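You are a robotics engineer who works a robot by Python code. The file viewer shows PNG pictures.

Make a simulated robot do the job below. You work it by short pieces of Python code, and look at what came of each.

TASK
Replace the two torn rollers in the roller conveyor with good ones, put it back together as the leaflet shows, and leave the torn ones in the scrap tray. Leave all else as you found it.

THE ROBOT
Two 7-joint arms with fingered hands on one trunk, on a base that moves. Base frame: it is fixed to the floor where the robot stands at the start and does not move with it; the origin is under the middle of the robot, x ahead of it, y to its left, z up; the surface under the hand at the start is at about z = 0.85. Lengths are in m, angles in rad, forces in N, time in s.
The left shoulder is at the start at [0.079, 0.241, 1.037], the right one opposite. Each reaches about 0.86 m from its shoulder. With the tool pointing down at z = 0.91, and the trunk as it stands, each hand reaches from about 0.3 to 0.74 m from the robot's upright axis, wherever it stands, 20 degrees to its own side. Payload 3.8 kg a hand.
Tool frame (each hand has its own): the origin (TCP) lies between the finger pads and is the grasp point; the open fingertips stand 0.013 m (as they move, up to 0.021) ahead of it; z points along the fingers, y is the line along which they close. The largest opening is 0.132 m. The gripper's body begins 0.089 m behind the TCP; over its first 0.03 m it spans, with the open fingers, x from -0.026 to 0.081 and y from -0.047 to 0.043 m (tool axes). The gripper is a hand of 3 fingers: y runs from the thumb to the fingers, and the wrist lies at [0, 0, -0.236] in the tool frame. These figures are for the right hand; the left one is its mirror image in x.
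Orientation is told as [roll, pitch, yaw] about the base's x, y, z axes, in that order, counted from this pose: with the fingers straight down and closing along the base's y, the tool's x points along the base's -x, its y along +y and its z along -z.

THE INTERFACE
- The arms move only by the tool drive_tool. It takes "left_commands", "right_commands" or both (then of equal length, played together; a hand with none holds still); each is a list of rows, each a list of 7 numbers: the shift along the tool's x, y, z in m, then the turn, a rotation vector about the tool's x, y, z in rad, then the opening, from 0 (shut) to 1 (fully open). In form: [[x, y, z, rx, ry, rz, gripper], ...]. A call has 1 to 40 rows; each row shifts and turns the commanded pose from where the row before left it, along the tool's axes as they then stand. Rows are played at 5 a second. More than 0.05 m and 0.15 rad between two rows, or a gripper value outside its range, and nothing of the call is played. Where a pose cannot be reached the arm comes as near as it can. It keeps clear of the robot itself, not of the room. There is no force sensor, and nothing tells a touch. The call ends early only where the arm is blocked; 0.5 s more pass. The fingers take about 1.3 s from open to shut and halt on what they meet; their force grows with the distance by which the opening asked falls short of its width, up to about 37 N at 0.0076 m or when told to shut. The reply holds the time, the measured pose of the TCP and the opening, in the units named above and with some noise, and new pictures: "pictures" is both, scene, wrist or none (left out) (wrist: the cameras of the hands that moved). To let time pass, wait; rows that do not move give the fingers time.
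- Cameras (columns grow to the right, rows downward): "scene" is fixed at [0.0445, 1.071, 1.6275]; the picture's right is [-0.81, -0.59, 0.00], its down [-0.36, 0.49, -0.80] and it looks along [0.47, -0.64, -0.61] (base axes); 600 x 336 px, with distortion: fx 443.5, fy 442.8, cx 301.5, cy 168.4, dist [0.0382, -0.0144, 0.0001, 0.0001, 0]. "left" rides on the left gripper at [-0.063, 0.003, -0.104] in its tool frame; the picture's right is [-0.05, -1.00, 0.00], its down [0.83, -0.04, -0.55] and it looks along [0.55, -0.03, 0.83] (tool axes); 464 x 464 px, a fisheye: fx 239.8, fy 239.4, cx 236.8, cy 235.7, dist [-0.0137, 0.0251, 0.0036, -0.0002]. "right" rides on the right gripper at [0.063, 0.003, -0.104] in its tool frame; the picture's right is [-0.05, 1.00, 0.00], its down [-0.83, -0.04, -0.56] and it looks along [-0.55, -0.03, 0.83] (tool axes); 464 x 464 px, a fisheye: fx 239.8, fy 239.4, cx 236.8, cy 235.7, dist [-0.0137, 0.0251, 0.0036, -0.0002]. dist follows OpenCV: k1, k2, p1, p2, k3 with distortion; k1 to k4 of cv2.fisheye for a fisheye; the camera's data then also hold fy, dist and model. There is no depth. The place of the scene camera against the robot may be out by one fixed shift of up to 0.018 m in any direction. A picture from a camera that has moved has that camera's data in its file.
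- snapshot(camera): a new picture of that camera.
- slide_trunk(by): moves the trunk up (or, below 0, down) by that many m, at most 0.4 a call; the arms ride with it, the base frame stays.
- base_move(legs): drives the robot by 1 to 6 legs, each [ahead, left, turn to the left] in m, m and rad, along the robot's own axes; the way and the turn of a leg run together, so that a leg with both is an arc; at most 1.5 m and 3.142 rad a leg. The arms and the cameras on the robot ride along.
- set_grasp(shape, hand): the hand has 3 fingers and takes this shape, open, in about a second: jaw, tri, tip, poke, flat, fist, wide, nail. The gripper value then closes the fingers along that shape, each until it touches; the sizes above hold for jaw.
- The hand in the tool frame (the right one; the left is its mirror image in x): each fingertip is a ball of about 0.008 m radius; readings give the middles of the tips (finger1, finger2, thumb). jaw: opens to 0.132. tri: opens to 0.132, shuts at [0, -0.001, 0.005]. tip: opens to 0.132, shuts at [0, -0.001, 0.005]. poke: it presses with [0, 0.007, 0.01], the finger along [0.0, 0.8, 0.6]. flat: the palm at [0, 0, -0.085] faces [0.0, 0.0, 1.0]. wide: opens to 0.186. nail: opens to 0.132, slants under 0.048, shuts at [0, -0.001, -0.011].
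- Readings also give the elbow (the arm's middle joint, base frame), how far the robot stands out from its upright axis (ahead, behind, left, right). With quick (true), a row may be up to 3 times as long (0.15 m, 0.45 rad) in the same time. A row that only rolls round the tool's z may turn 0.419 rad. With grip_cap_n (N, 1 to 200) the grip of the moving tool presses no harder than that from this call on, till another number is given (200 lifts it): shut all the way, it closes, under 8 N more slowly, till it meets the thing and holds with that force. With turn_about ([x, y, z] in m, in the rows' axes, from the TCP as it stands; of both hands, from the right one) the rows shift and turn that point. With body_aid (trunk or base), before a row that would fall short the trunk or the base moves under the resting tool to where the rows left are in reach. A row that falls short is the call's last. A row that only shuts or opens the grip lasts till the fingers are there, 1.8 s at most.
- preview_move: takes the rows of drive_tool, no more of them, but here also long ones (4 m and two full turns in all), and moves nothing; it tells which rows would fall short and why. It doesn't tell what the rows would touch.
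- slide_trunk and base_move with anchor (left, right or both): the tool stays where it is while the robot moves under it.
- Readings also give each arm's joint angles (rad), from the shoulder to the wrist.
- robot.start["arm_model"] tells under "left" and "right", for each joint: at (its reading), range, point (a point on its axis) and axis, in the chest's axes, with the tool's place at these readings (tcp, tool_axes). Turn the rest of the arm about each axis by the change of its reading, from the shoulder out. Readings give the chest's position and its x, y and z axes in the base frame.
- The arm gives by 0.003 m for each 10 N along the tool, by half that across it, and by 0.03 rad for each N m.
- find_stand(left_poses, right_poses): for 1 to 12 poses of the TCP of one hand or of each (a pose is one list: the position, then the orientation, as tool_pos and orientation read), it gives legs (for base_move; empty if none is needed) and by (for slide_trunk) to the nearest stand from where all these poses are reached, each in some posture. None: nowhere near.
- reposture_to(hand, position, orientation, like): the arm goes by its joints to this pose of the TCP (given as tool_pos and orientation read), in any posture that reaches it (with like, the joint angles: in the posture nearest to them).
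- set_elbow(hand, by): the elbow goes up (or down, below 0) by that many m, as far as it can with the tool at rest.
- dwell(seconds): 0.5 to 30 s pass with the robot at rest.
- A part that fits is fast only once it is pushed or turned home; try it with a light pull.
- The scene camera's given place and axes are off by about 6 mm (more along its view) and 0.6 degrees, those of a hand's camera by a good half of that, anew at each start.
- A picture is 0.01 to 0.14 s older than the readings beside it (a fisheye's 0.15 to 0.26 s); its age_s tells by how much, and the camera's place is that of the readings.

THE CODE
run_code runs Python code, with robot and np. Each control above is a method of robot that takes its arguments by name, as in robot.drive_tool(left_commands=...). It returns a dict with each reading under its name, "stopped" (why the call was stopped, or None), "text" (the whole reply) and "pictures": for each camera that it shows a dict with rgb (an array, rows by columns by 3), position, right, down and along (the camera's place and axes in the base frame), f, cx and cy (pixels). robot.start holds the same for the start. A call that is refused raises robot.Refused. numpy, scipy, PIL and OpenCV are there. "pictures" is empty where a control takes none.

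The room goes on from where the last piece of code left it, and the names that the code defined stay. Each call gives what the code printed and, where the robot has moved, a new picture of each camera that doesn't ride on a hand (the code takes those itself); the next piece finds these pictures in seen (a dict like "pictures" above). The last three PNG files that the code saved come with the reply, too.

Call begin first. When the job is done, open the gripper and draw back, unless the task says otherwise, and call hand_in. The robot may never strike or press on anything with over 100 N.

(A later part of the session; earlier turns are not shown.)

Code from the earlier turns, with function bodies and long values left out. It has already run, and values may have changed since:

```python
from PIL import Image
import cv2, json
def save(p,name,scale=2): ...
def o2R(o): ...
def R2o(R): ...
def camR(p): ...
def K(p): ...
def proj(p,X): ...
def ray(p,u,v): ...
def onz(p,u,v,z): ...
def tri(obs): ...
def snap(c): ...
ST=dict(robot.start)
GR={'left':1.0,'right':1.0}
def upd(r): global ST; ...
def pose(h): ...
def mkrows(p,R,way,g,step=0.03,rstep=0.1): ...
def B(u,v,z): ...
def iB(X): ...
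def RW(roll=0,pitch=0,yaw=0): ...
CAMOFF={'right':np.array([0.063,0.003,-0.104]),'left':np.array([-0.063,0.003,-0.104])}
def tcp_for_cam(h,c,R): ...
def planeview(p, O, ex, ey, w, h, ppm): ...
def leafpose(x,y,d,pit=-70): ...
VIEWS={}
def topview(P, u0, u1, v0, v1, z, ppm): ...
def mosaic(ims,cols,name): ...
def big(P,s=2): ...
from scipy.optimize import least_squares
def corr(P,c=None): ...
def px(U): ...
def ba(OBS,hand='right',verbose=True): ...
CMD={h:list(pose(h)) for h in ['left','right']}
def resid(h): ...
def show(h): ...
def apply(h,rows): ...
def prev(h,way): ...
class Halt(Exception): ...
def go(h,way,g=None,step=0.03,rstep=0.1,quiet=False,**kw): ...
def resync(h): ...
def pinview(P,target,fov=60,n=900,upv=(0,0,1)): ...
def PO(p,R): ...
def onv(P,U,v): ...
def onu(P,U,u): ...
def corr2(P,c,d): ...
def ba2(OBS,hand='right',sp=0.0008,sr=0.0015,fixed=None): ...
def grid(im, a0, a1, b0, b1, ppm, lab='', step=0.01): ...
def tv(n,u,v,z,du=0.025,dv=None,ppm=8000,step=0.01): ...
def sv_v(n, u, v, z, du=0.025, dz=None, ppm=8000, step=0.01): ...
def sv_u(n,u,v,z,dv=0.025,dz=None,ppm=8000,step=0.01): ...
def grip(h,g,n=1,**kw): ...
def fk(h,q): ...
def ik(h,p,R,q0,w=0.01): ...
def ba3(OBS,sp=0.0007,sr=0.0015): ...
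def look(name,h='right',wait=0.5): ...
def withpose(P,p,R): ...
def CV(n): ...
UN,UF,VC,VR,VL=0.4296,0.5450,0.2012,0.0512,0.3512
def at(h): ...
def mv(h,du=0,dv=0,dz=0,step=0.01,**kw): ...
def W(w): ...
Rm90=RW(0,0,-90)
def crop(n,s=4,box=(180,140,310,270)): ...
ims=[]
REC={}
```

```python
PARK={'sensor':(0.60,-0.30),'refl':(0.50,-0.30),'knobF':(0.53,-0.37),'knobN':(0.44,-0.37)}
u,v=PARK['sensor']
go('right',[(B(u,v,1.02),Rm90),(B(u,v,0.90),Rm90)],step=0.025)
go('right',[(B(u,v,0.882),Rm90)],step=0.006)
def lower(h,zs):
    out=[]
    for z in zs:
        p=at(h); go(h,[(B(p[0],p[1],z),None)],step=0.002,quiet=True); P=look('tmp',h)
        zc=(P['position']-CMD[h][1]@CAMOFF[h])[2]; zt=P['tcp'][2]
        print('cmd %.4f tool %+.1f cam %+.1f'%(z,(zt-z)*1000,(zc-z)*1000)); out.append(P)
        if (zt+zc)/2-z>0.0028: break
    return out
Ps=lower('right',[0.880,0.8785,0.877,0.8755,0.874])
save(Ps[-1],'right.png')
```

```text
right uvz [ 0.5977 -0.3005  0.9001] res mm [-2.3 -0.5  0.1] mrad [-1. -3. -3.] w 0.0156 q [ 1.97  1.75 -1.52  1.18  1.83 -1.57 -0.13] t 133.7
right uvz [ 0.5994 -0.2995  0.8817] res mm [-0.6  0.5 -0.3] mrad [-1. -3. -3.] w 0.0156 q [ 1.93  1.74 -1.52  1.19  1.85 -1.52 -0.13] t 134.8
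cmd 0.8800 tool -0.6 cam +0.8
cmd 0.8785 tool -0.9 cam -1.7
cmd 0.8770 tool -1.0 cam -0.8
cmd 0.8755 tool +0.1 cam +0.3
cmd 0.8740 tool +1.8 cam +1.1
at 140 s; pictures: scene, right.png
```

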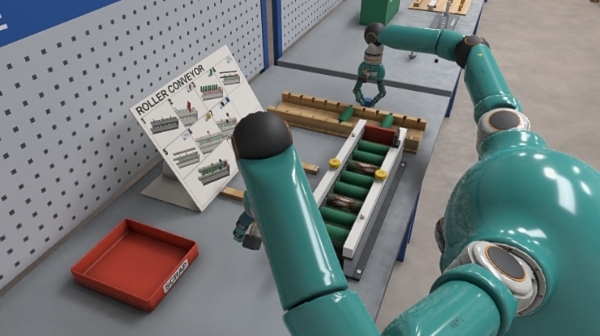

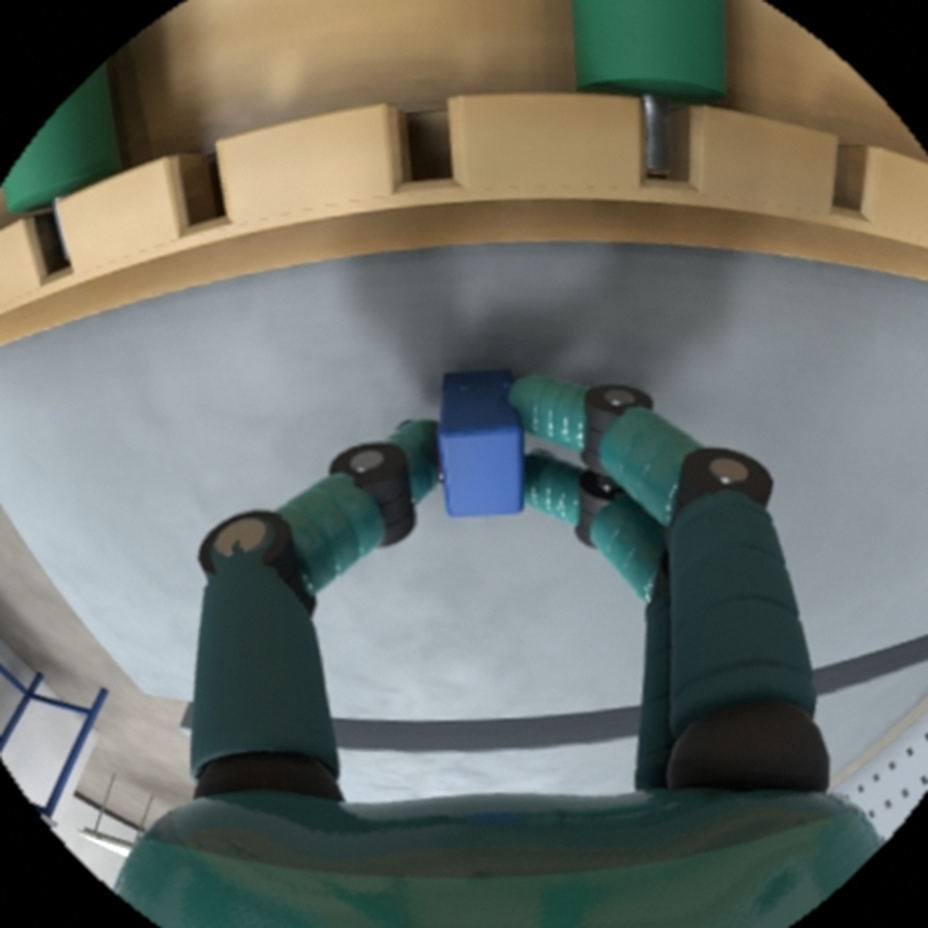

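```python
def gray(P): return cv2.cvtColor(P['rgb'],cv2.COLOR_RGB2GRAY)
def flow(PA,PB,box,n=60,win=13):
    m=np.zeros((464,464),np.uint8); m[box[1]:box[3],box[0]:box[2]]=255
    a,b=gray(PA),gray(PB)
    p0=cv2.goodFeaturesToTrack(a,n,0.03,4,mask=m)
    p1,st,er=cv2.calcOpticalFlowPyrLK(a,b,p0,None,winSize=(win,win),maxLevel=2)
    k=st.ravel()==1; return p0[k,0],p1[k,0]
def camshift(PA,PB,box,z):
    a,b=flow(PA,PB,box); Q=withpose(PA,*PA['cmd'])
    X=np.array([onz(Q,*p,z) for p in a])
    s=least_squares(lambda d:(proj(Q,X-B(*d))-b).ravel(),np.zeros(3),loss='soft_l1',f_scale=0.2,x_scale=0.001)
    return s.x
for P in Ps: print(iB(P['cmd'][0])[2],np.round(camshift(Ps[0],P,(60,45,440,125),0.895)*1000,2))
```

```text
0.88 [-0.  0. -0.]
0.8785 [ 0.05  0.05 -1.97]
0.877 [ 0.06  0.09 -2.95]
0.8755 [ 0.04  0.05 -3.32]
0.874 [ 0.04  0.13 -3.64]
at 140 s; pictures: none, as the robot has not moved
```

```python
ZB=0.8512
u,v=PARK['sensor']
go('right',[(B(u,v,0.8766),None)],step=0.002); look('sen_down')
def release(h,w0,w1):
    rows=[[0,0,0,0,0,0,W(w)] for w in np.linspace(w0,w1,6)]
    upd(robot.drive_tool(**{h+'_commands':rows},pictures='none')); GR[h]=W(w1)
    print('w',ST[h+'_gripper_width'])
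release('right',0.016,0.045); look('sen_rel')
REC['sensor']['park']=at('right').copy()
mv('right',dz=0.05,step=0.012); look('sen_left')
mosaic([crop(n) for n in ['sen_down','sen_rel','sen_left']],3,'m1.png')
go('right',[(B(0.55,-0.25,1.05),Rm90),(B(0.48,-0.05,1.06),Rm90),(B(UN+0.001,VR,1.05),Rm90)],g=W(0.035),step=0.04)
go('right',[(B(UN+0.001,VR,1.022),Rm90)],step=0.012); look('f0')
save(VIEWS['f0'],'right.png')
mosaic([tv('f0*',UN,VR,1.000,0.03,ppm=10000),tv('f0*',UN,VR,1.0175,0.03,ppm=10000)],2,'m2.png')
```

```text
right uvz [ 0.6001 -0.3001  0.876 ] res mm [ 0.1 -0.1 -0.6] mrad [-0. -2. -4.] w 0.0156 q [ 1.92  1.74 -1.52  1.19  1.85 -1.5  -0.12] t 140.2
w 0.0433
right uvz [ 0.6004 -0.2982  0.9271] res mm [0.4 1.8 0.5] mrad [-1. -1. -4.] w 0.0436 q [ 2.05  1.74 -1.54  1.14  1.82 -1.63 -0.14] t 145.3
right uvz [0.4314 0.0535 1.0512] res mm [0.8 2.3 1.2] mrad [-3. -3. -4.] w 0.035 q [ 2.52  1.65 -1.25  2.23  2.28 -1.84  1.25] t 148.8
right uvz [0.4302 0.0514 1.0217] res mm [-0.4  0.2 -0.3] mrad [-1. -1. -4.] w 0.035 q [ 2.46  1.68 -1.26  2.3   2.23 -1.77  1.24] t 149.8
at 150 s; pictures: scene, m1.png, right.png, m2.png
```

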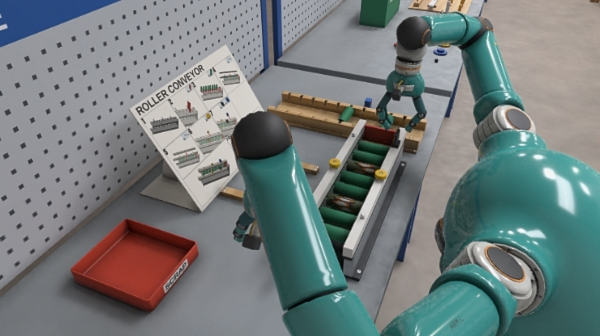

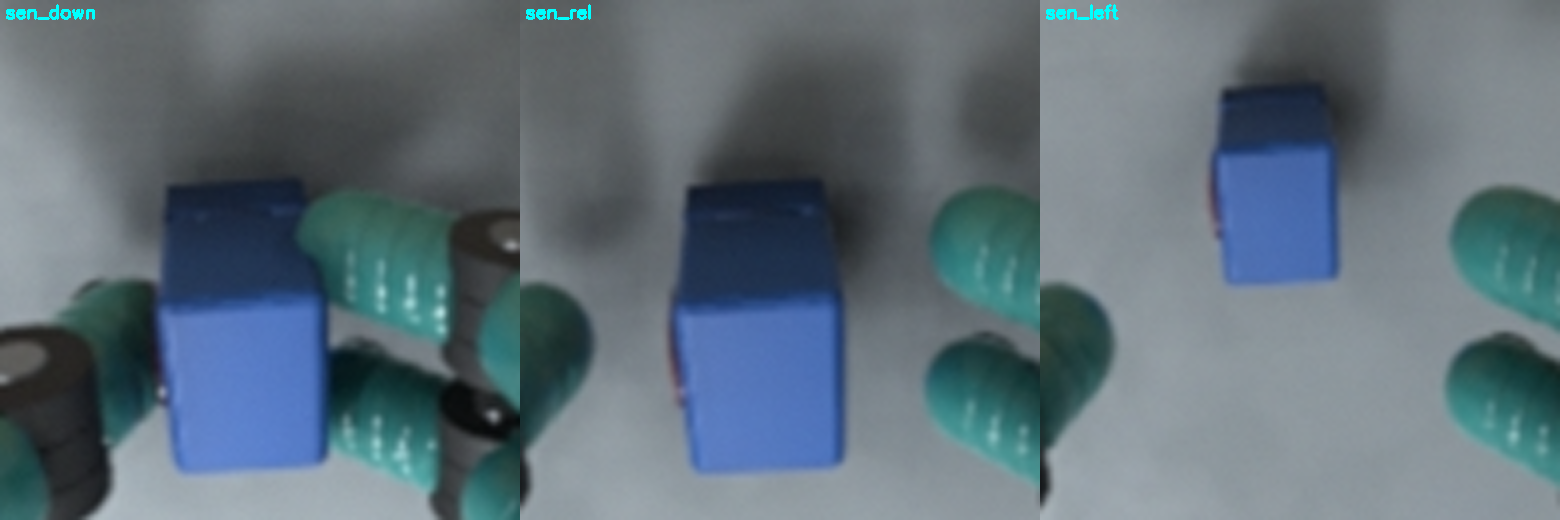

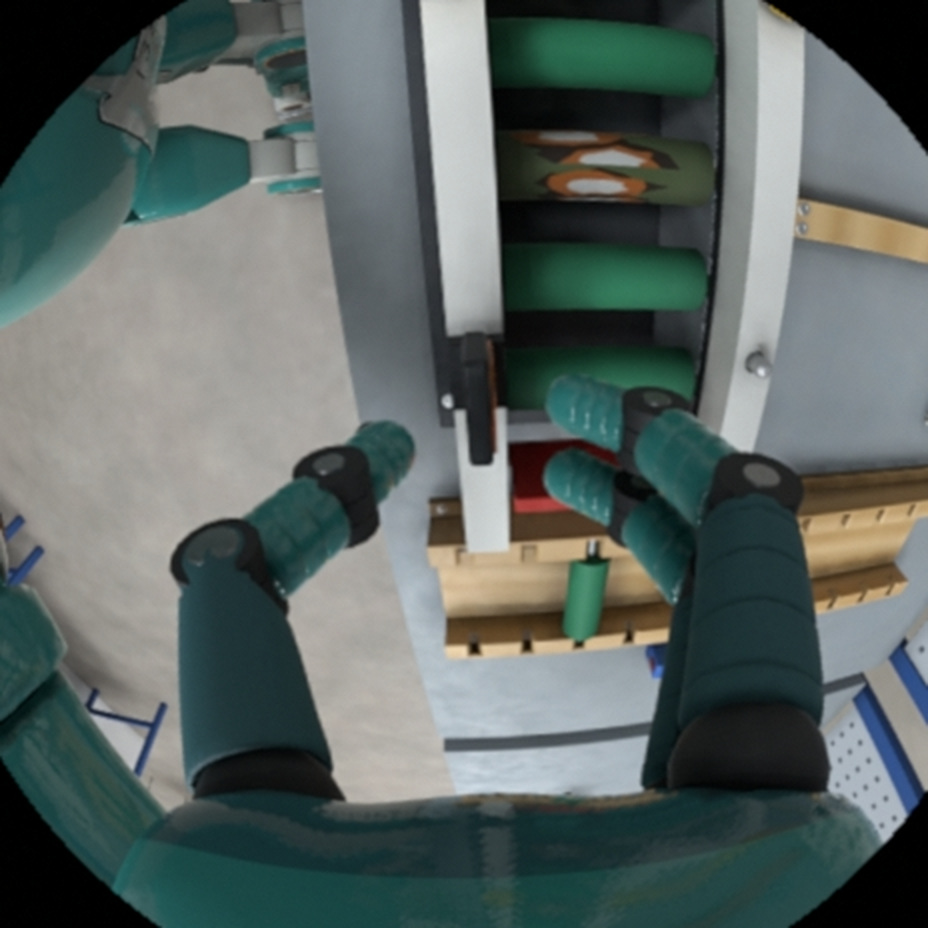

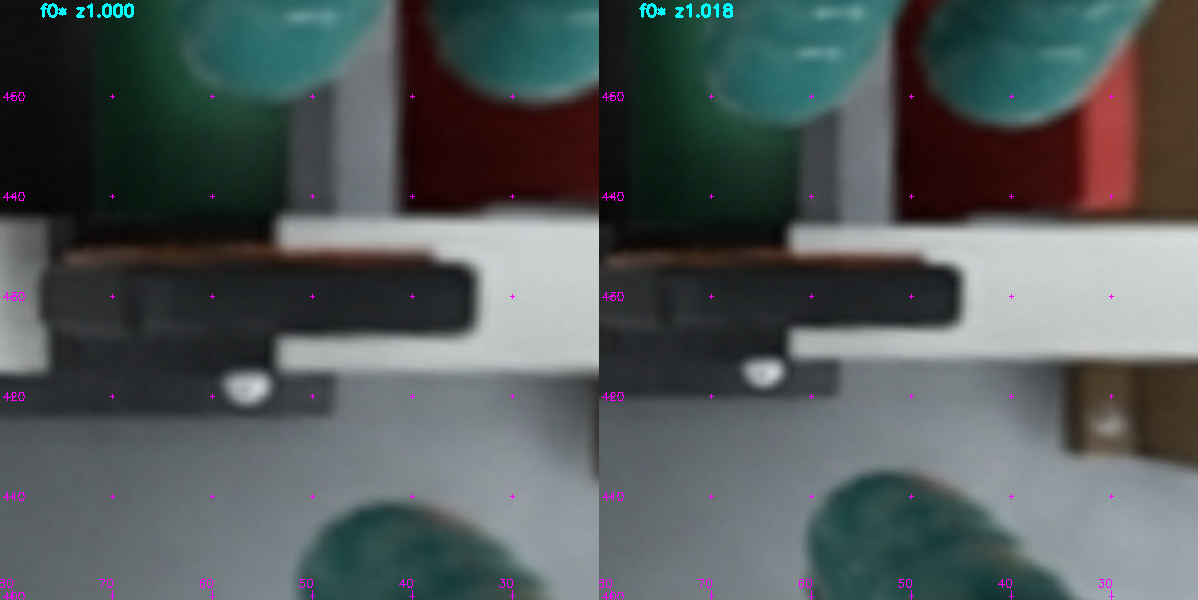

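```python
REC['refl']=dict(p=(UN+0.001,VR,0.9885),R=Rm90)
go('right',[(B(*REC['refl']['p']),Rm90)],step=0.008); look('refl_open')
grip('right',0,grip_cap_n=22); look('refl_closed')
def pull(h,n=6,d=0.002,lim=0.007):
    for i in range(n):
        mv(h,dz=d,step=d)
        if resid(h)[0][2]<-lim: print('resists'); return False
    return True
ok=pull('right',7); look('refl_up14')
mosaic([crop(n) for n in ['refl_open','refl_closed','refl_up14']],3,'m1.png')
```

```text
right uvz [0.4307 0.0498 0.9884] res mm [ 0.1 -1.4 -0.1] mrad [-1. -1. -1.] w 0.035 q [ 2.39  1.71 -1.28  2.37  2.16 -1.69  1.23] t 151.8
right g 0 w 0.0053 tips [[11.9, 9.6, 5.2], [-12.2, 9.8, 4.7], [0.0, -10.9, 3.8]]
right uvz [0.4314 0.0503 0.9904] res mm [ 0.8 -0.9 -0.1] mrad [-0. -3. -4.] w 0.0056 q [ 2.39  1.71 -1.28  2.37  2.17 -1.7   1.23] t 155.2
right uvz [0.4316 0.0517 0.9914] res mm [ 1.   0.5 -1.1] mrad [-2. -1. -4.] w 0.0056 q [ 2.4   1.7  -1.28  2.37  2.17 -1.7   1.24] t 155.8
right uvz [0.4305 0.0517 0.9938] res mm [-0.1  0.5 -0.7] mrad [-2. -1. -4.] w 0.0056 q [ 2.4   1.7  -1.28  2.36  2.17 -1.71  1.24] t 156.4
right uvz [0.4302 0.0519 0.9956] res mm [-0.4  0.7 -0.9] mrad [-2. -3. -1.] w 0.0056 q [ 2.4   1.7  -1.27  2.35  2.18 -1.71  1.24] t 157.3
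right uvz [0.4301 0.0518 0.9989] res mm [-0.5  0.6  0.4] mrad [-2. -3. -1.] w 0.0056 q [ 2.46  1.7  -1.33  2.35  2.18 -1.71  1.23] t 157.8
right uvz [0.4304 0.0516 1.0012] res mm [-0.2  0.4  0.7] mrad [-1. -2. -2.] w 0.0056 q [ 2.46  1.7  -1.32  2.35  2.19 -1.71  1.23] t 158.7
right uvz [0.4304 0.0519 1.0022] res mm [-0.2  0.7 -0.3] mrad [-3. -2. -2.] w 0.0056 q [ 2.46  1.7  -1.32  2.34  2.19 -1.72  1.23] t 159.4
at 160 s; pictures: scene, m1.png
```

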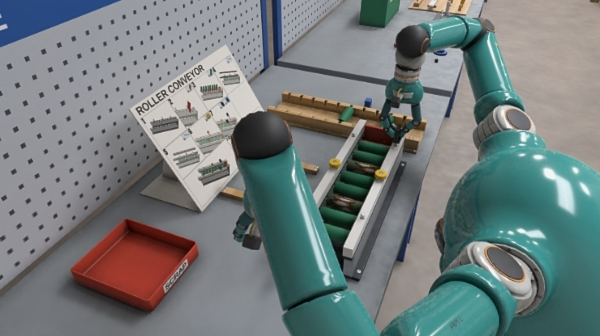

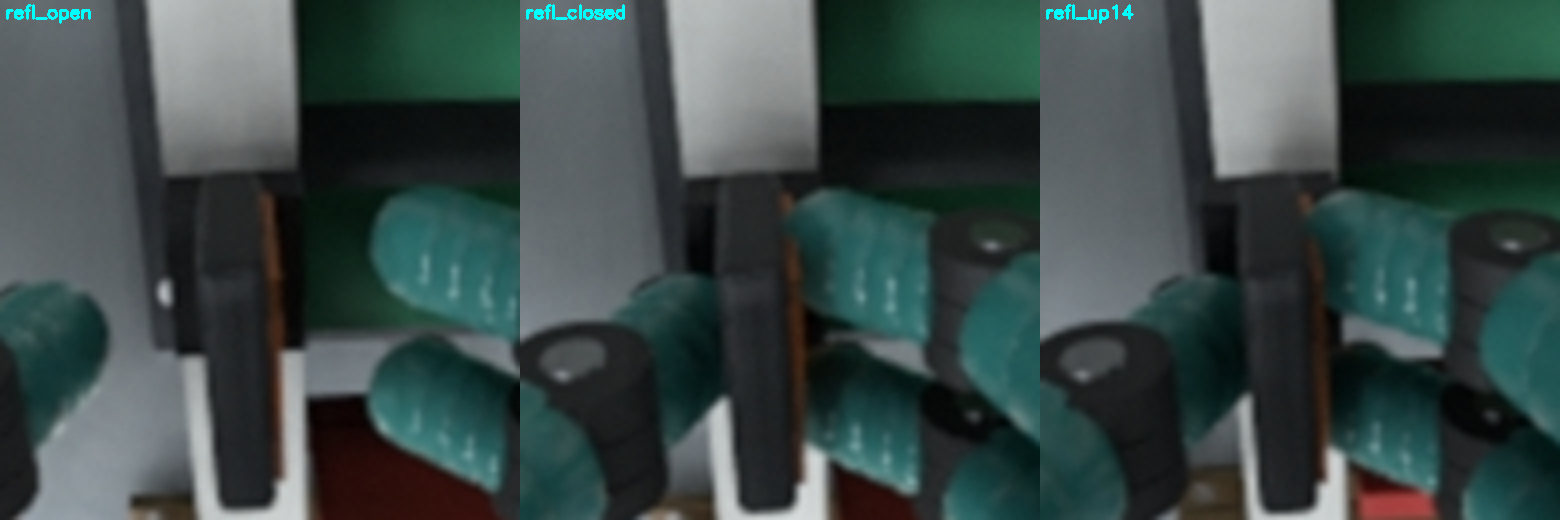

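```python
p=REC['refl']['p']
go('right',[(B(p[0],p[1],p[2]+0.05),Rm90)],step=0.008); look('refl_up50')
u,v=PARK['refl']
go('right',[(B(0.47,-0.10,1.04),Rm90),(B(u,v,1.0),Rm90),(B(u,v,0.905),Rm90)],step=0.03)
go('right',[(B(u,v,0.886),Rm90)],step=0.006)
def touchdown(h,zs,box,zplane):
    Ps=[look('tmp',h)]; z0=at(h)[2]; last=0; lastz=z0
    for z in zs:
        p=at(h); go(h,[(B(p[0],p[1],z),None)],step=0.002,quiet=True); P=look('tmp',h); Ps.append(P)
        d=camshift(Ps[0],P,box,zplane); print('cmd %.4f moved'%z,np.round(d*1000,2),'lag %.2f'%((d[2]-(z-z0))*1000))
        if d[2]-(z-z0)>0.0009: 
            zc=z0+d[2]; print('contact at',zc); return zc
    return None
zc=touchdown('right',[0.883,0.8815,0.880,0.8785,0.877],(60,45,440,125),0.895)
```

```text
right uvz [0.4306 0.0509 1.0389] res mm [ 0.  -0.3  0.4] mrad [-1. -2. -2.] w 0.0056 q [ 2.52  1.67 -1.27  2.26  2.26 -1.81  1.23] t 161.4
right uvz [ 0.5006 -0.3004  0.905 ] res mm [ 0.6 -0.4 -0. ] mrad [-2. -2. -3.] w 0.0056 q [ 2.11  2.07 -1.65  1.56  1.82 -1.56 -0.07] t 165.7
right uvz [ 0.5    -0.3003  0.8876] res mm [-0.  -0.3  1.6] mrad [-2. -2. -1.] w 0.0056 q [ 2.08  2.07 -1.68  1.58  1.83 -1.5  -0.06] t 166.9
cmd 0.8830 moved [-0.09 -0.15 -2.56] lag 0.44
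cmd 0.8815 moved [-0.05 -0.13 -4.09] lag 0.41
cmd 0.8800 moved [-0.08 -0.12 -5.98] lag 0.02
cmd 0.8785 moved [ 0.04 -0.16 -7.33] lag 0.17
cmd 0.8770 moved [-0.01 -0.28 -7.55] lag 1.45
contact at 0.8784458727763911
at 173 s; pictures: scene
```

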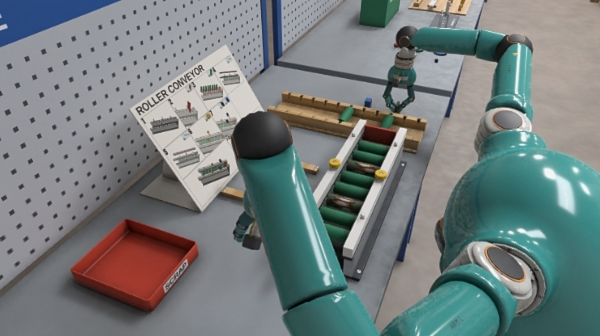

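```python
u,v=PARK['refl']
go('right',[(B(u,v,0.8782),None)],step=0.002); look('refl_down')
release('right',0.004,0.035); look('refl_rel')
REC['refl']['park']=at('right').copy()
mv('right',dz=0.05,step=0.012); look('refl_left')
mosaic([crop(n) for n in ['refl_down','refl_rel','refl_left']],3,'m1.png')
go('right',[(B(0.5,-0.25,1.03),Rm90),(B(0.53,-0.05,1.04),Rm90),(B(UF,VC,1.02),Rm90)],g=W(0.045),step=0.04)
go('right',[(B(UF,VC,0.995),Rm90)],step=0.012); look('k0')
save(VIEWS['k0'],'right.png')
mosaic([tv('k0*',UF,VC,0.9727,0.03,ppm=10000)],1,'m2.png')
```

```text
right uvz [ 0.4998 -0.2999  0.8782] res mm [-0.2  0.1  0. ] mrad [ 1. -1. -2.] w 0.0056 q [ 2.07  2.07 -1.69  1.58  1.83 -1.48 -0.06] t 172.9
w 0.0361
right uvz [ 0.5007 -0.301   0.9294] res mm [ 0.7 -1.   1.2] mrad [-1. -2. -3.] w 0.0369 q [ 2.1   2.07 -1.57  1.54  1.82 -1.63 -0.07] t 178.0
right uvz [0.5482 0.2013 1.0202] res mm [3.2 0.1 0.2] mrad [ 1. -2. -4.] w 0.0458 q [ 2.48  1.09 -1.39  1.82  2.07 -1.68  1.31] t 182.5
right uvz [0.5455 0.2017 0.9944] res mm [ 0.5  0.5 -0.6] mrad [-1. -2. -4.] w 0.0458 q [ 2.44  1.09 -1.4   1.87  2.03 -1.64  1.33] t 184.2
at 185 s; pictures: scene, m1.png, right.png, m2.png
```

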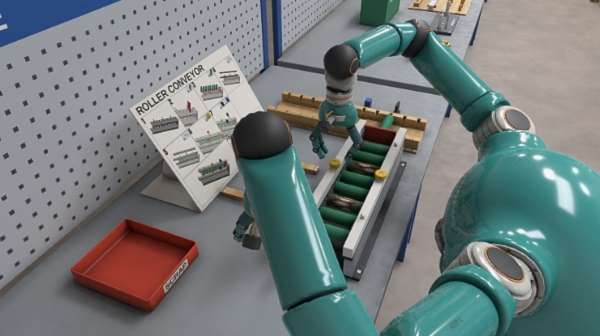

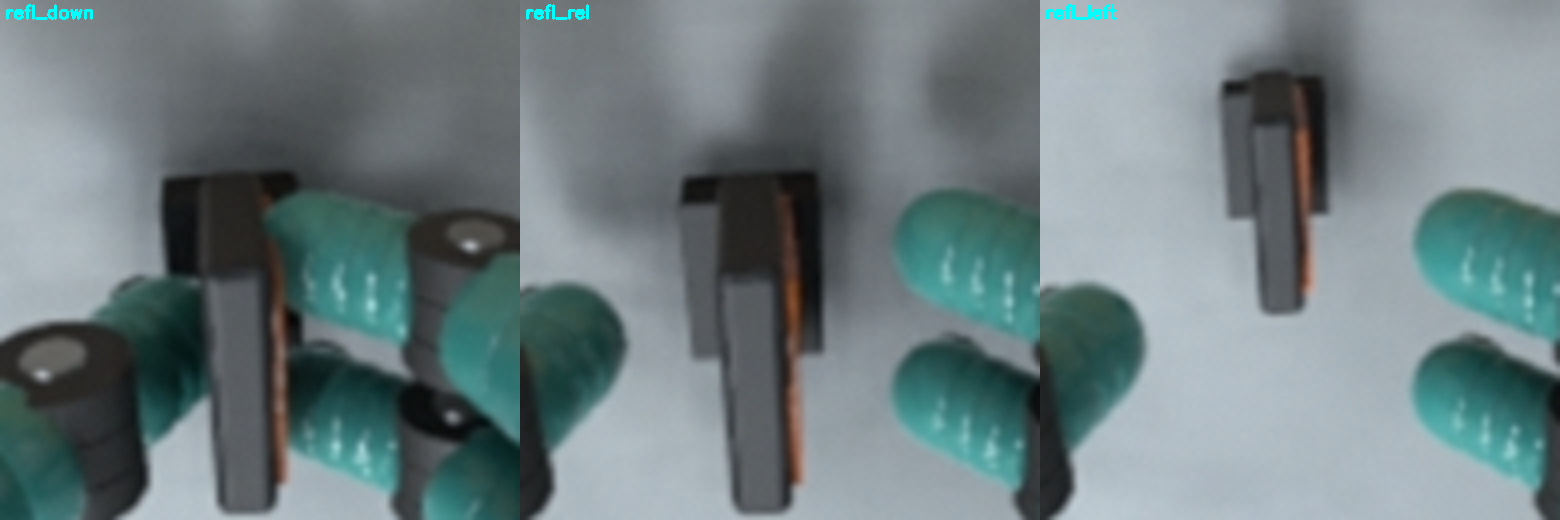

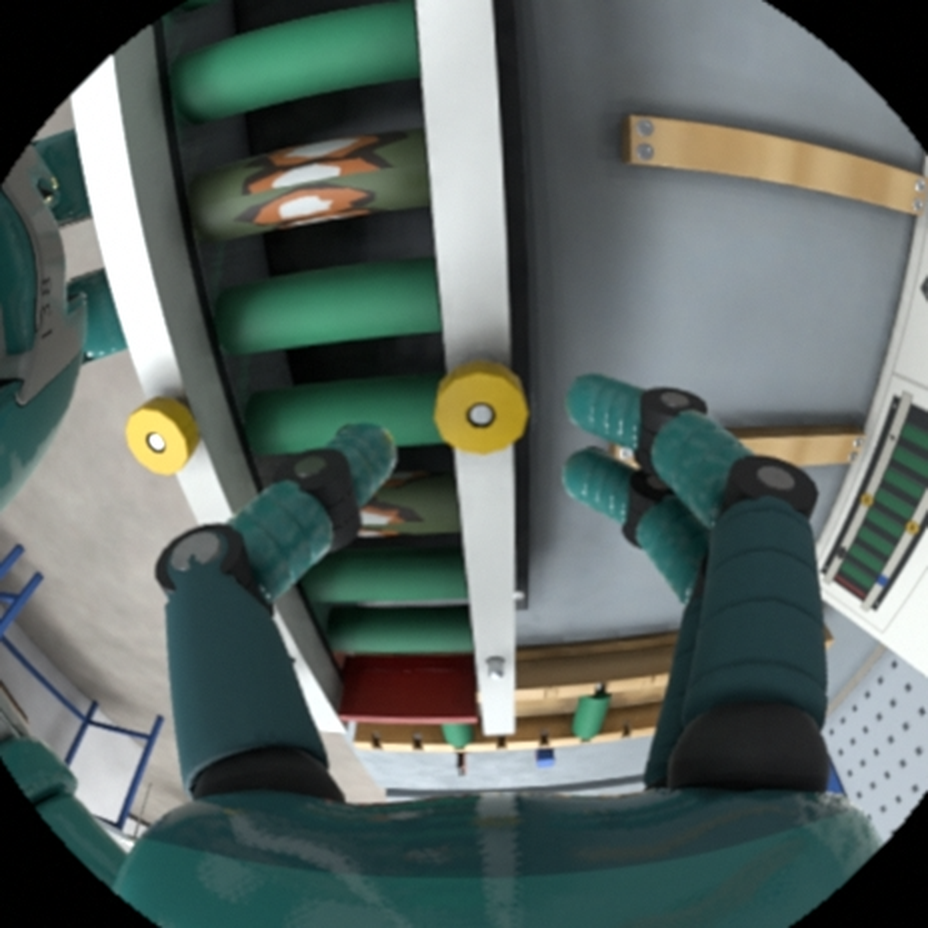

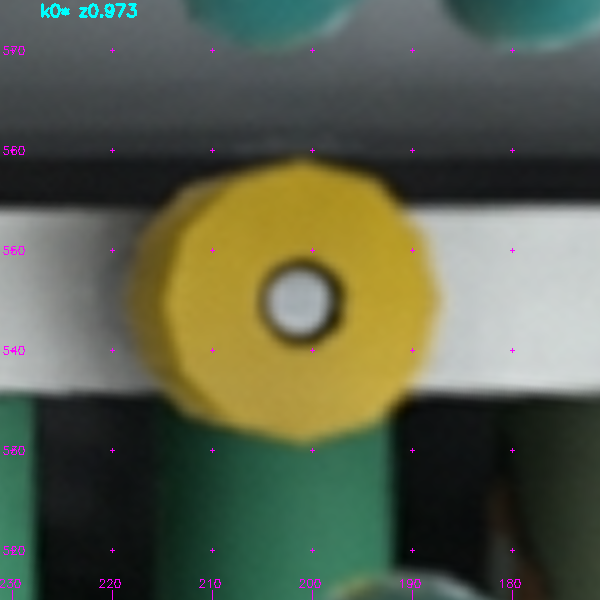

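```python
REC['knobF']=dict(p=(UF-0.0003,VC,0.9728),R=Rm90)
go('right',[(B(*REC['knobF']['p']),Rm90)],step=0.008); look('knobF_open')
grip('right',0,grip_cap_n=22); look('knobF_closed')
ims=[crop('knobF_open',3),crop('knobF_closed',3)]
def pulltest(h,ref,n,box=(60,20,440,160),zp=0.935,d=0.0015,lim=0.0045):
    z0=iB(VIEWS[ref]['cmd'][0])[2]
    for i in range(n):
        mv(h,dz=d,step=d,quiet=True); P=look('tmp',h); s=camshift(VIEWS[ref],P,box,zp); lag=at(h)[2]-z0-s[2]
        print('cmd +%.1f moved'%((at(h)[2]-z0)*1000),np.round(s*1000,2),'lag %.1f'%(lag*1000),'w',ST[h+'_gripper_width']); ims.append(crop('tmp',3))
        if lag>lim: print('resists'); return False
    return True
ok=pulltest('right','knobF_closed',4)
mosaic(ims,3,'m1.png')
```

```text
right uvz [0.545  0.2001 0.9712] res mm [ 0.3 -1.1 -1.6] mrad [-1. -2. -2.] w 0.0458 q [ 2.39  1.09 -1.42  1.92  1.99 -1.59  1.34] t 185.8
right g 0 w 0.0215 tips [[12.2, 16.4, 4.5], [-12.5, 15.4, 4.5], [-0.2, -19.7, 3.2]]
cmd +1.5 moved [ 0.09 -0.19  0.45] lag 1.1 w 0.0206
cmd +3.0 moved [0.04 0.01 0.64] lag 2.4 w 0.0206
cmd +4.5 moved [ 0.09 -0.04  0.98] lag 3.5 w 0.0198
cmd +6.0 moved [0.07 0.09 1.32] lag 4.7 w 0.0199
resists
at 192 s; pictures: scene, m1.png
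```

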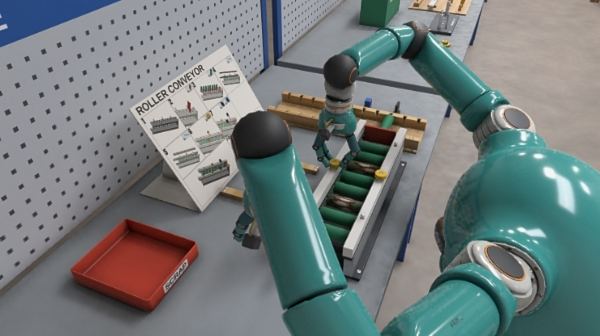

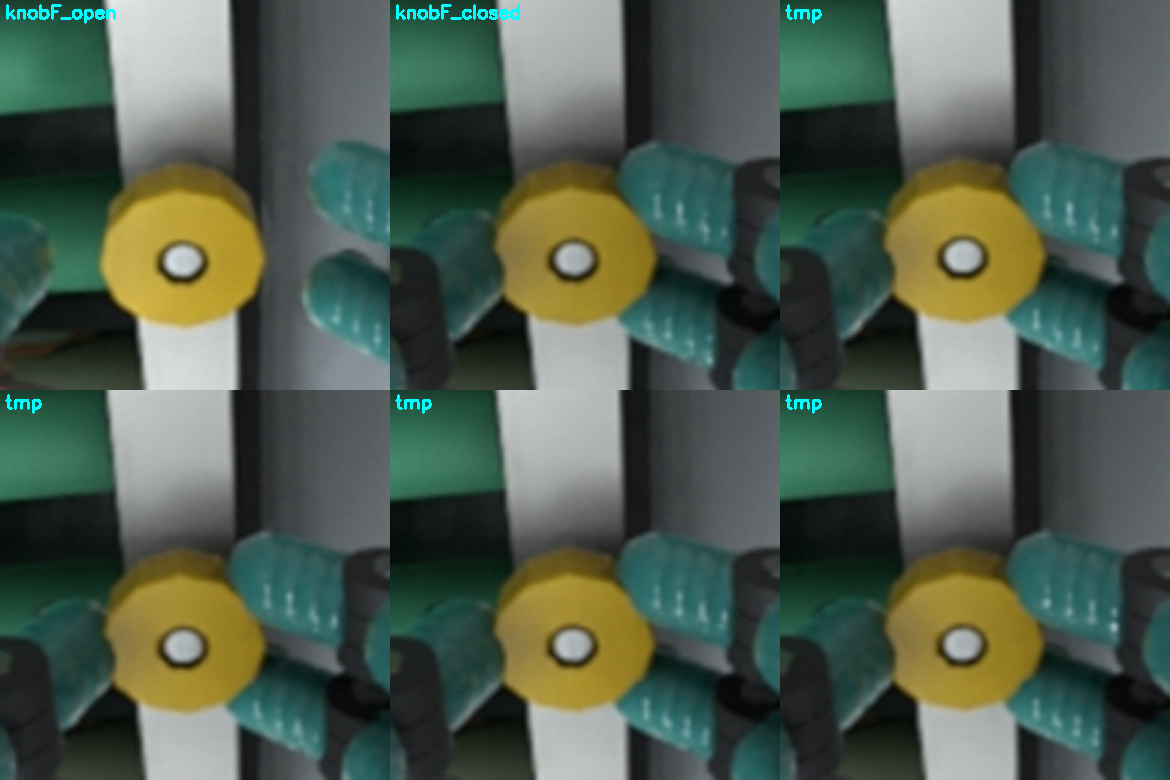

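```python
p=REC['knobF']['p']
go('right',[(B(*p),Rm90)],step=0.003)
grip('right',W(0.04)); 
go('right',[(B(p[0],p[1],p[2]-0.0005),Rm90)],step=0.003)
grip('right',0,grip_cap_n=25); look('kt0')
ims=[crop('kt0',3)]
for a in [-83,-75,-60,-45]:
    go('right',[(B(p[0],p[1],p[2]),RW(0,0,a))],rstep=0.06); look('tmp'); ims.append(crop('tmp',3))
mosaic(ims,3,'m1.png')
```

```text
right uvz [0.5463 0.2008 0.9724] res mm [ 1.6 -0.4 -0.4] mrad [-0. -4. -2.] w 0.0198 q [ 2.39  1.09 -1.42  1.92  1.99 -1.59  1.35] t 192.5
right g 0.303 w 0.0408 tips [[12.3, 27.0, 4.7], [-12.3, 28.3, 4.6], [-0.4, -29.1, 4.2]]
right uvz [0.5438 0.2016 0.9722] res mm [-0.9  0.4 -0.1] mrad [-1. -2. -3.] w 0.0408 q [ 2.39  1.09 -1.42  1.92  1.99 -1.59  1.35] t 194.4
right g 0 w 0.0213 tips [[12.3, 17.1, 5.7], [-11.6, 16.6, 5.1], [-0.1, -18.5, 2.1]]
right uvz [0.5452 0.2008 0.9714] res mm [ 0.5 -0.4 -1.4] mrad [-3. -3. -6.] w 0.0206 q [ 2.38  1.09 -1.4   1.92  1.99 -1.6   1.24] t 198.3
right uvz [0.5454 0.2008 0.9716] res mm [ 0.7 -0.4 -1.2] mrad [-7. -3. -3.] w 0.0206 q [ 2.36  1.09 -1.38  1.92  1.98 -1.62  1.1 ] t 199.8
right uvz [0.5457 0.2006 0.9716] res mm [ 1.  -0.6 -1.2] mrad [-1. -4. -4.] w 0.0206 q [ 2.35  1.09 -1.36  1.92  1.97 -1.62  0.84] t 201.6
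right uvz [0.5446 0.1984 0.9711] res mm [-0.1 -2.8 -1.7] mrad [-2. -1. -4.] w 0.0206 q [ 2.32  1.08 -1.32  1.91  1.96 -1.65  0.59] t 203.3
at 204 s; pictures: scene, m1.png
```

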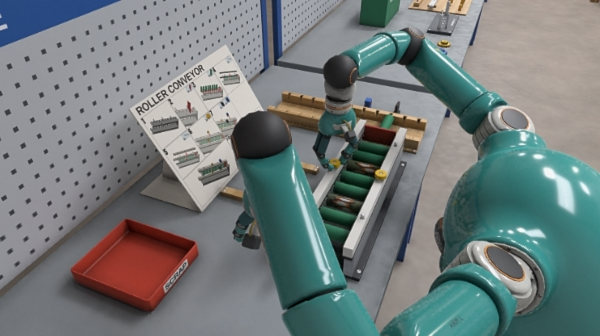

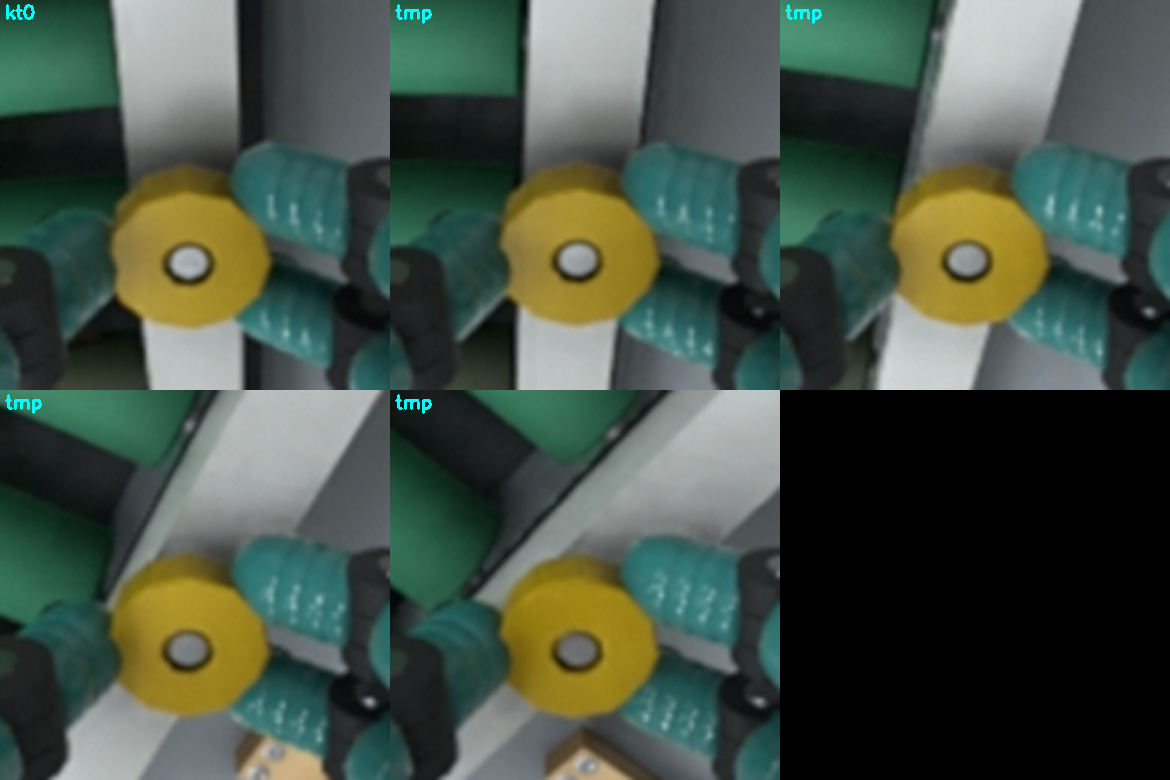

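```python
ims=[crop('kt0',6,(205,185,285,265))]
for a,dz in [(0,0.0002),(45,0.0004),(90,0.0007)]:
    go('right',[(B(p[0],p[1],p[2]+dz),RW(0,0,a))],rstep=0.1); look('tmp'); ims.append(crop('tmp',6,(205,185,285,265)))
mosaic(ims,4,'m1.png')
look('kt1'); save(VIEWS['kt1'],'right.png')
```

```text
right uvz [0.5461 0.2004 0.9718] res mm [ 1.4 -0.8 -1.2] mrad [ 2. -5. -4.] w 0.0206 q [ 2.28  1.07 -1.25  1.92  1.94 -1.69 -0.18] t 205.7
right uvz [0.5462 0.2031 0.9722] res mm [ 1.5  1.9 -1. ] mrad [ 1. -1.  2.] w 0.0206 q [ 2.19  1.04 -1.15  1.91  1.9  -1.75 -0.95] t 208.1
right uvz [0.5461 0.2032 0.9726] res mm [ 1.4  2.  -0.9] mrad [4. 3. 1.] w 0.0206 q [ 2.15  1.03 -1.1   1.9   1.88 -1.78 -1.73] t 210.6
at 212 s; pictures: scene, m1.png, right.png
```

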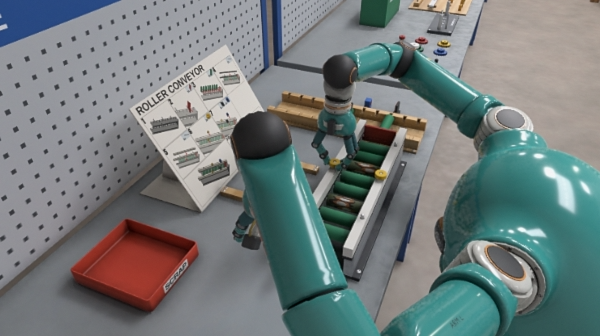

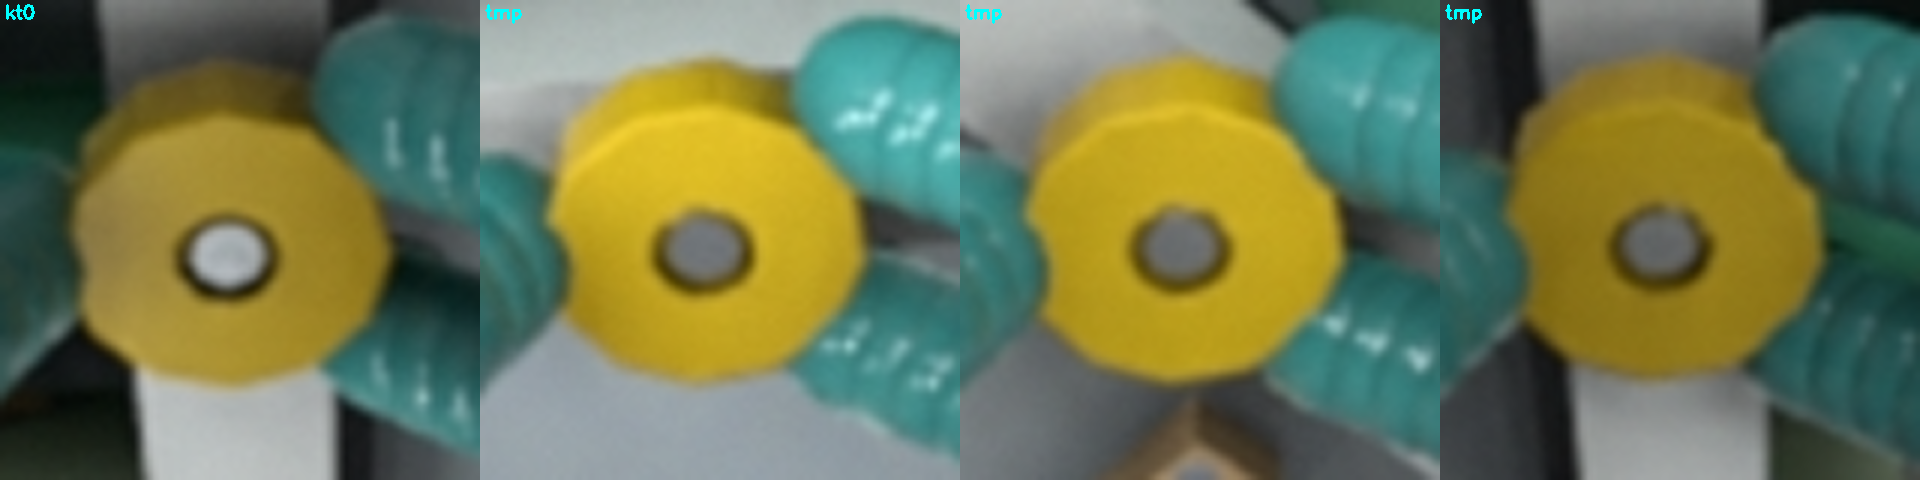

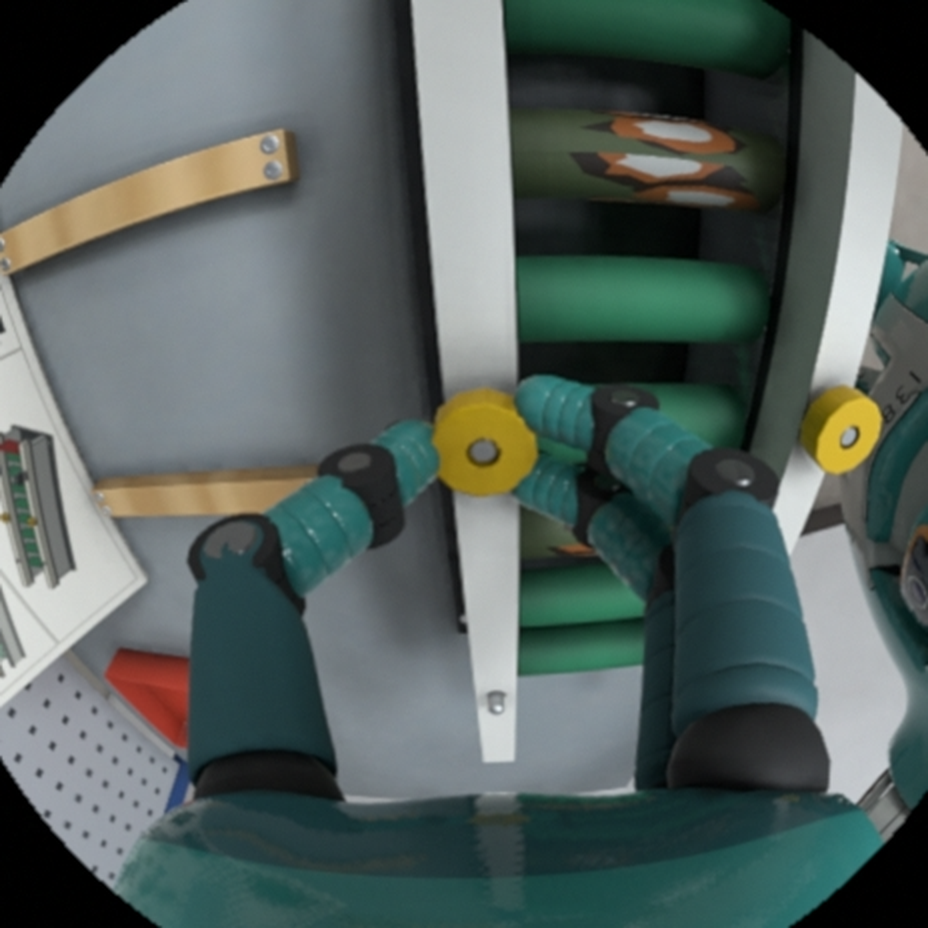

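```python
ims=[]
ok=pulltest('right','kt1',2,box=(60,20,440,160),zp=0.935,d=0.0015,lim=0.002)
TURN={'F':180.0,'N':0.0}
def spin(h,deg,dz=0.0,g=None,rate=0.25):
    # counter-clockwise seen from above = negative about tool z (tool points down)
    if g is not None: GR[h]=g
    a=np.radians(deg); n=int(np.ceil(abs(a)/rate))
    if dz!=0: n=max(n,int(np.ceil(abs(a)/0.145)))
    rows=[[0,0,-dz/n,0,0,-a/n,GR[h]]]*n
    for i in range(0,n,40):
        r=upd(robot.drive_tool(**{h+'_commands':rows[i:i+40]},pictures='none')); apply(h,rows[i:i+40])
        if r['stopped']: print(r['text']); raise Halt(r['stopped'])
    show(h)
go('right',[(B(p[0],p[1],p[2]+0.0003),RW(0,0,90))],step=0.003)
grip('right',W(0.042))
spin('right',-255,rate=0.35); look('kt2')
mosaic([tv('kt2*',UF,VC,0.9733,0.03,ppm=10000)],1,'m2.png'); save(VIEWS['kt2'],'right.png')
```

```text
cmd +1.5 moved [-0.11 -0.03  0.48] lag 1.0 w 0.0206
cmd +3.0 moved [-0.17 -0.07  0.7 ] lag 2.3 w 0.0206
resists
right uvz [0.5464 0.202  0.9727] res mm [ 1.7  0.8 -0.4] mrad [4. 1. 3.] w 0.0206 q [ 2.15  1.03 -1.09  1.91  1.88 -1.78 -1.73] t 214.0
right g 0.318 w 0.0433 tips [[11.7, 29.2, 4.8], [-12.3, 28.8, 4.3], [0.4, -29.4, 4.5]]
STOPPED: stopped in row 7 (right hand): the arm was blocked; the commanded pose is now the measured one
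clock: 217.7
left_tool_pos: [0.3517, 0.6968, 1.0813]
left_orientation: [0.001, 0.173, 1.801]
left_gripper_width: 0.1316
left_shape: jaw
left_fingertips: [[-0.0119, 0.0742, 0.005], [0.0116, 0.0739, 0.0043], [0.0004, -0.0752, 0.0032]]
left_joint angles: [2.417, 1.749, -1.267, 1.894, -0.929, 1.873, 0.85]
left_elbow: [0.107, 0.8569, 1.1788]
right_tool_pos: [0.4647, 0.3172, 0.9713]
right_orientation: [-0.004, 0.039, 0.147]
right_gripper_width: 0.0216
right_shape: jaw
right_fingertips: [[0.0118, 0.0065, -0.001], [-0.0117, 0.0127, 0.0011], [-0.0003, -0.004, -0.0053]]
right_joint angles: [2.292, 1.072, -1.293, 1.95, 1.995, -1.655, -0.077]
right_elbow: [0.4634, 0.0202, 1.1716]
right joints allow a turn about the tool's z of: [3.316, -2.967]
trunk travel left (down, up): [-0.354, 0.128]
robot x, y, heading: [0.0334, 0.3101, 0.22]
stands out: [0.484, 0.28, 0.589, 0.436]
chest position: [0.0757, 0.3208, 1.0538]
chest axes: [[0.8553, 0.1936, -0.4807], [-0.2208, 0.9753, -0.0001], [0.4688, 0.1062, 0.8769]]
stopped in row 7 (right hand): the arm was blocked; the commanded pose is now the measured one
Traceback (most recent call last):
  File "code42", line 17, in <module>
    spin('right',-255,rate=0.35); look('kt2')
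    ~~~~^^^^^^^^^^^^^^^^^^^^^^^^
  File "code42", line 13, in spin
    if r['stopped']: print(r['text']); raise Halt(r['stopped'])
                                       ^^^^^^^^^^^^^^^^^^^^^^^^
Halt: stopped in row 7 (right hand): the arm was blocked; the commanded pose is now the measured one
at 218 s; pictures: scene
```

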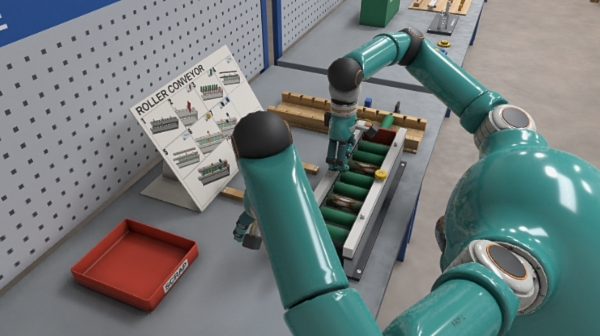

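```python
resync('right')
P=look('blk'); show('right'); print(ST['right_fingertips'],ST['right_gripper_width'])
save(P,'right.png'); save(look('blkL','left'),'left.png')
S=snap('scene'); Image.fromarray(cv2.resize(S['rgb'][100:230,280:420],None,fx=7,fy=7,interpolation=cv2.INTER_CUBIC)).save('m1.png')
```

```text
right uvz [0.5246 0.2044 0.972 ] res mm [ 1.3 -2.1  0.7] mrad [ -0.  -1. -10.] w 0.0349 q [ 2.3   1.08 -1.29  1.95  2.   -1.66 -0.07] t 218.2
[[0.0121, 0.0247, 0.0046], [-0.0127, 0.0245, 0.0045], [-0.0004, -0.0243, 0.0034]] 0.0349
at 219 s; pictures: scene, right.png, left.png, m1.png
```

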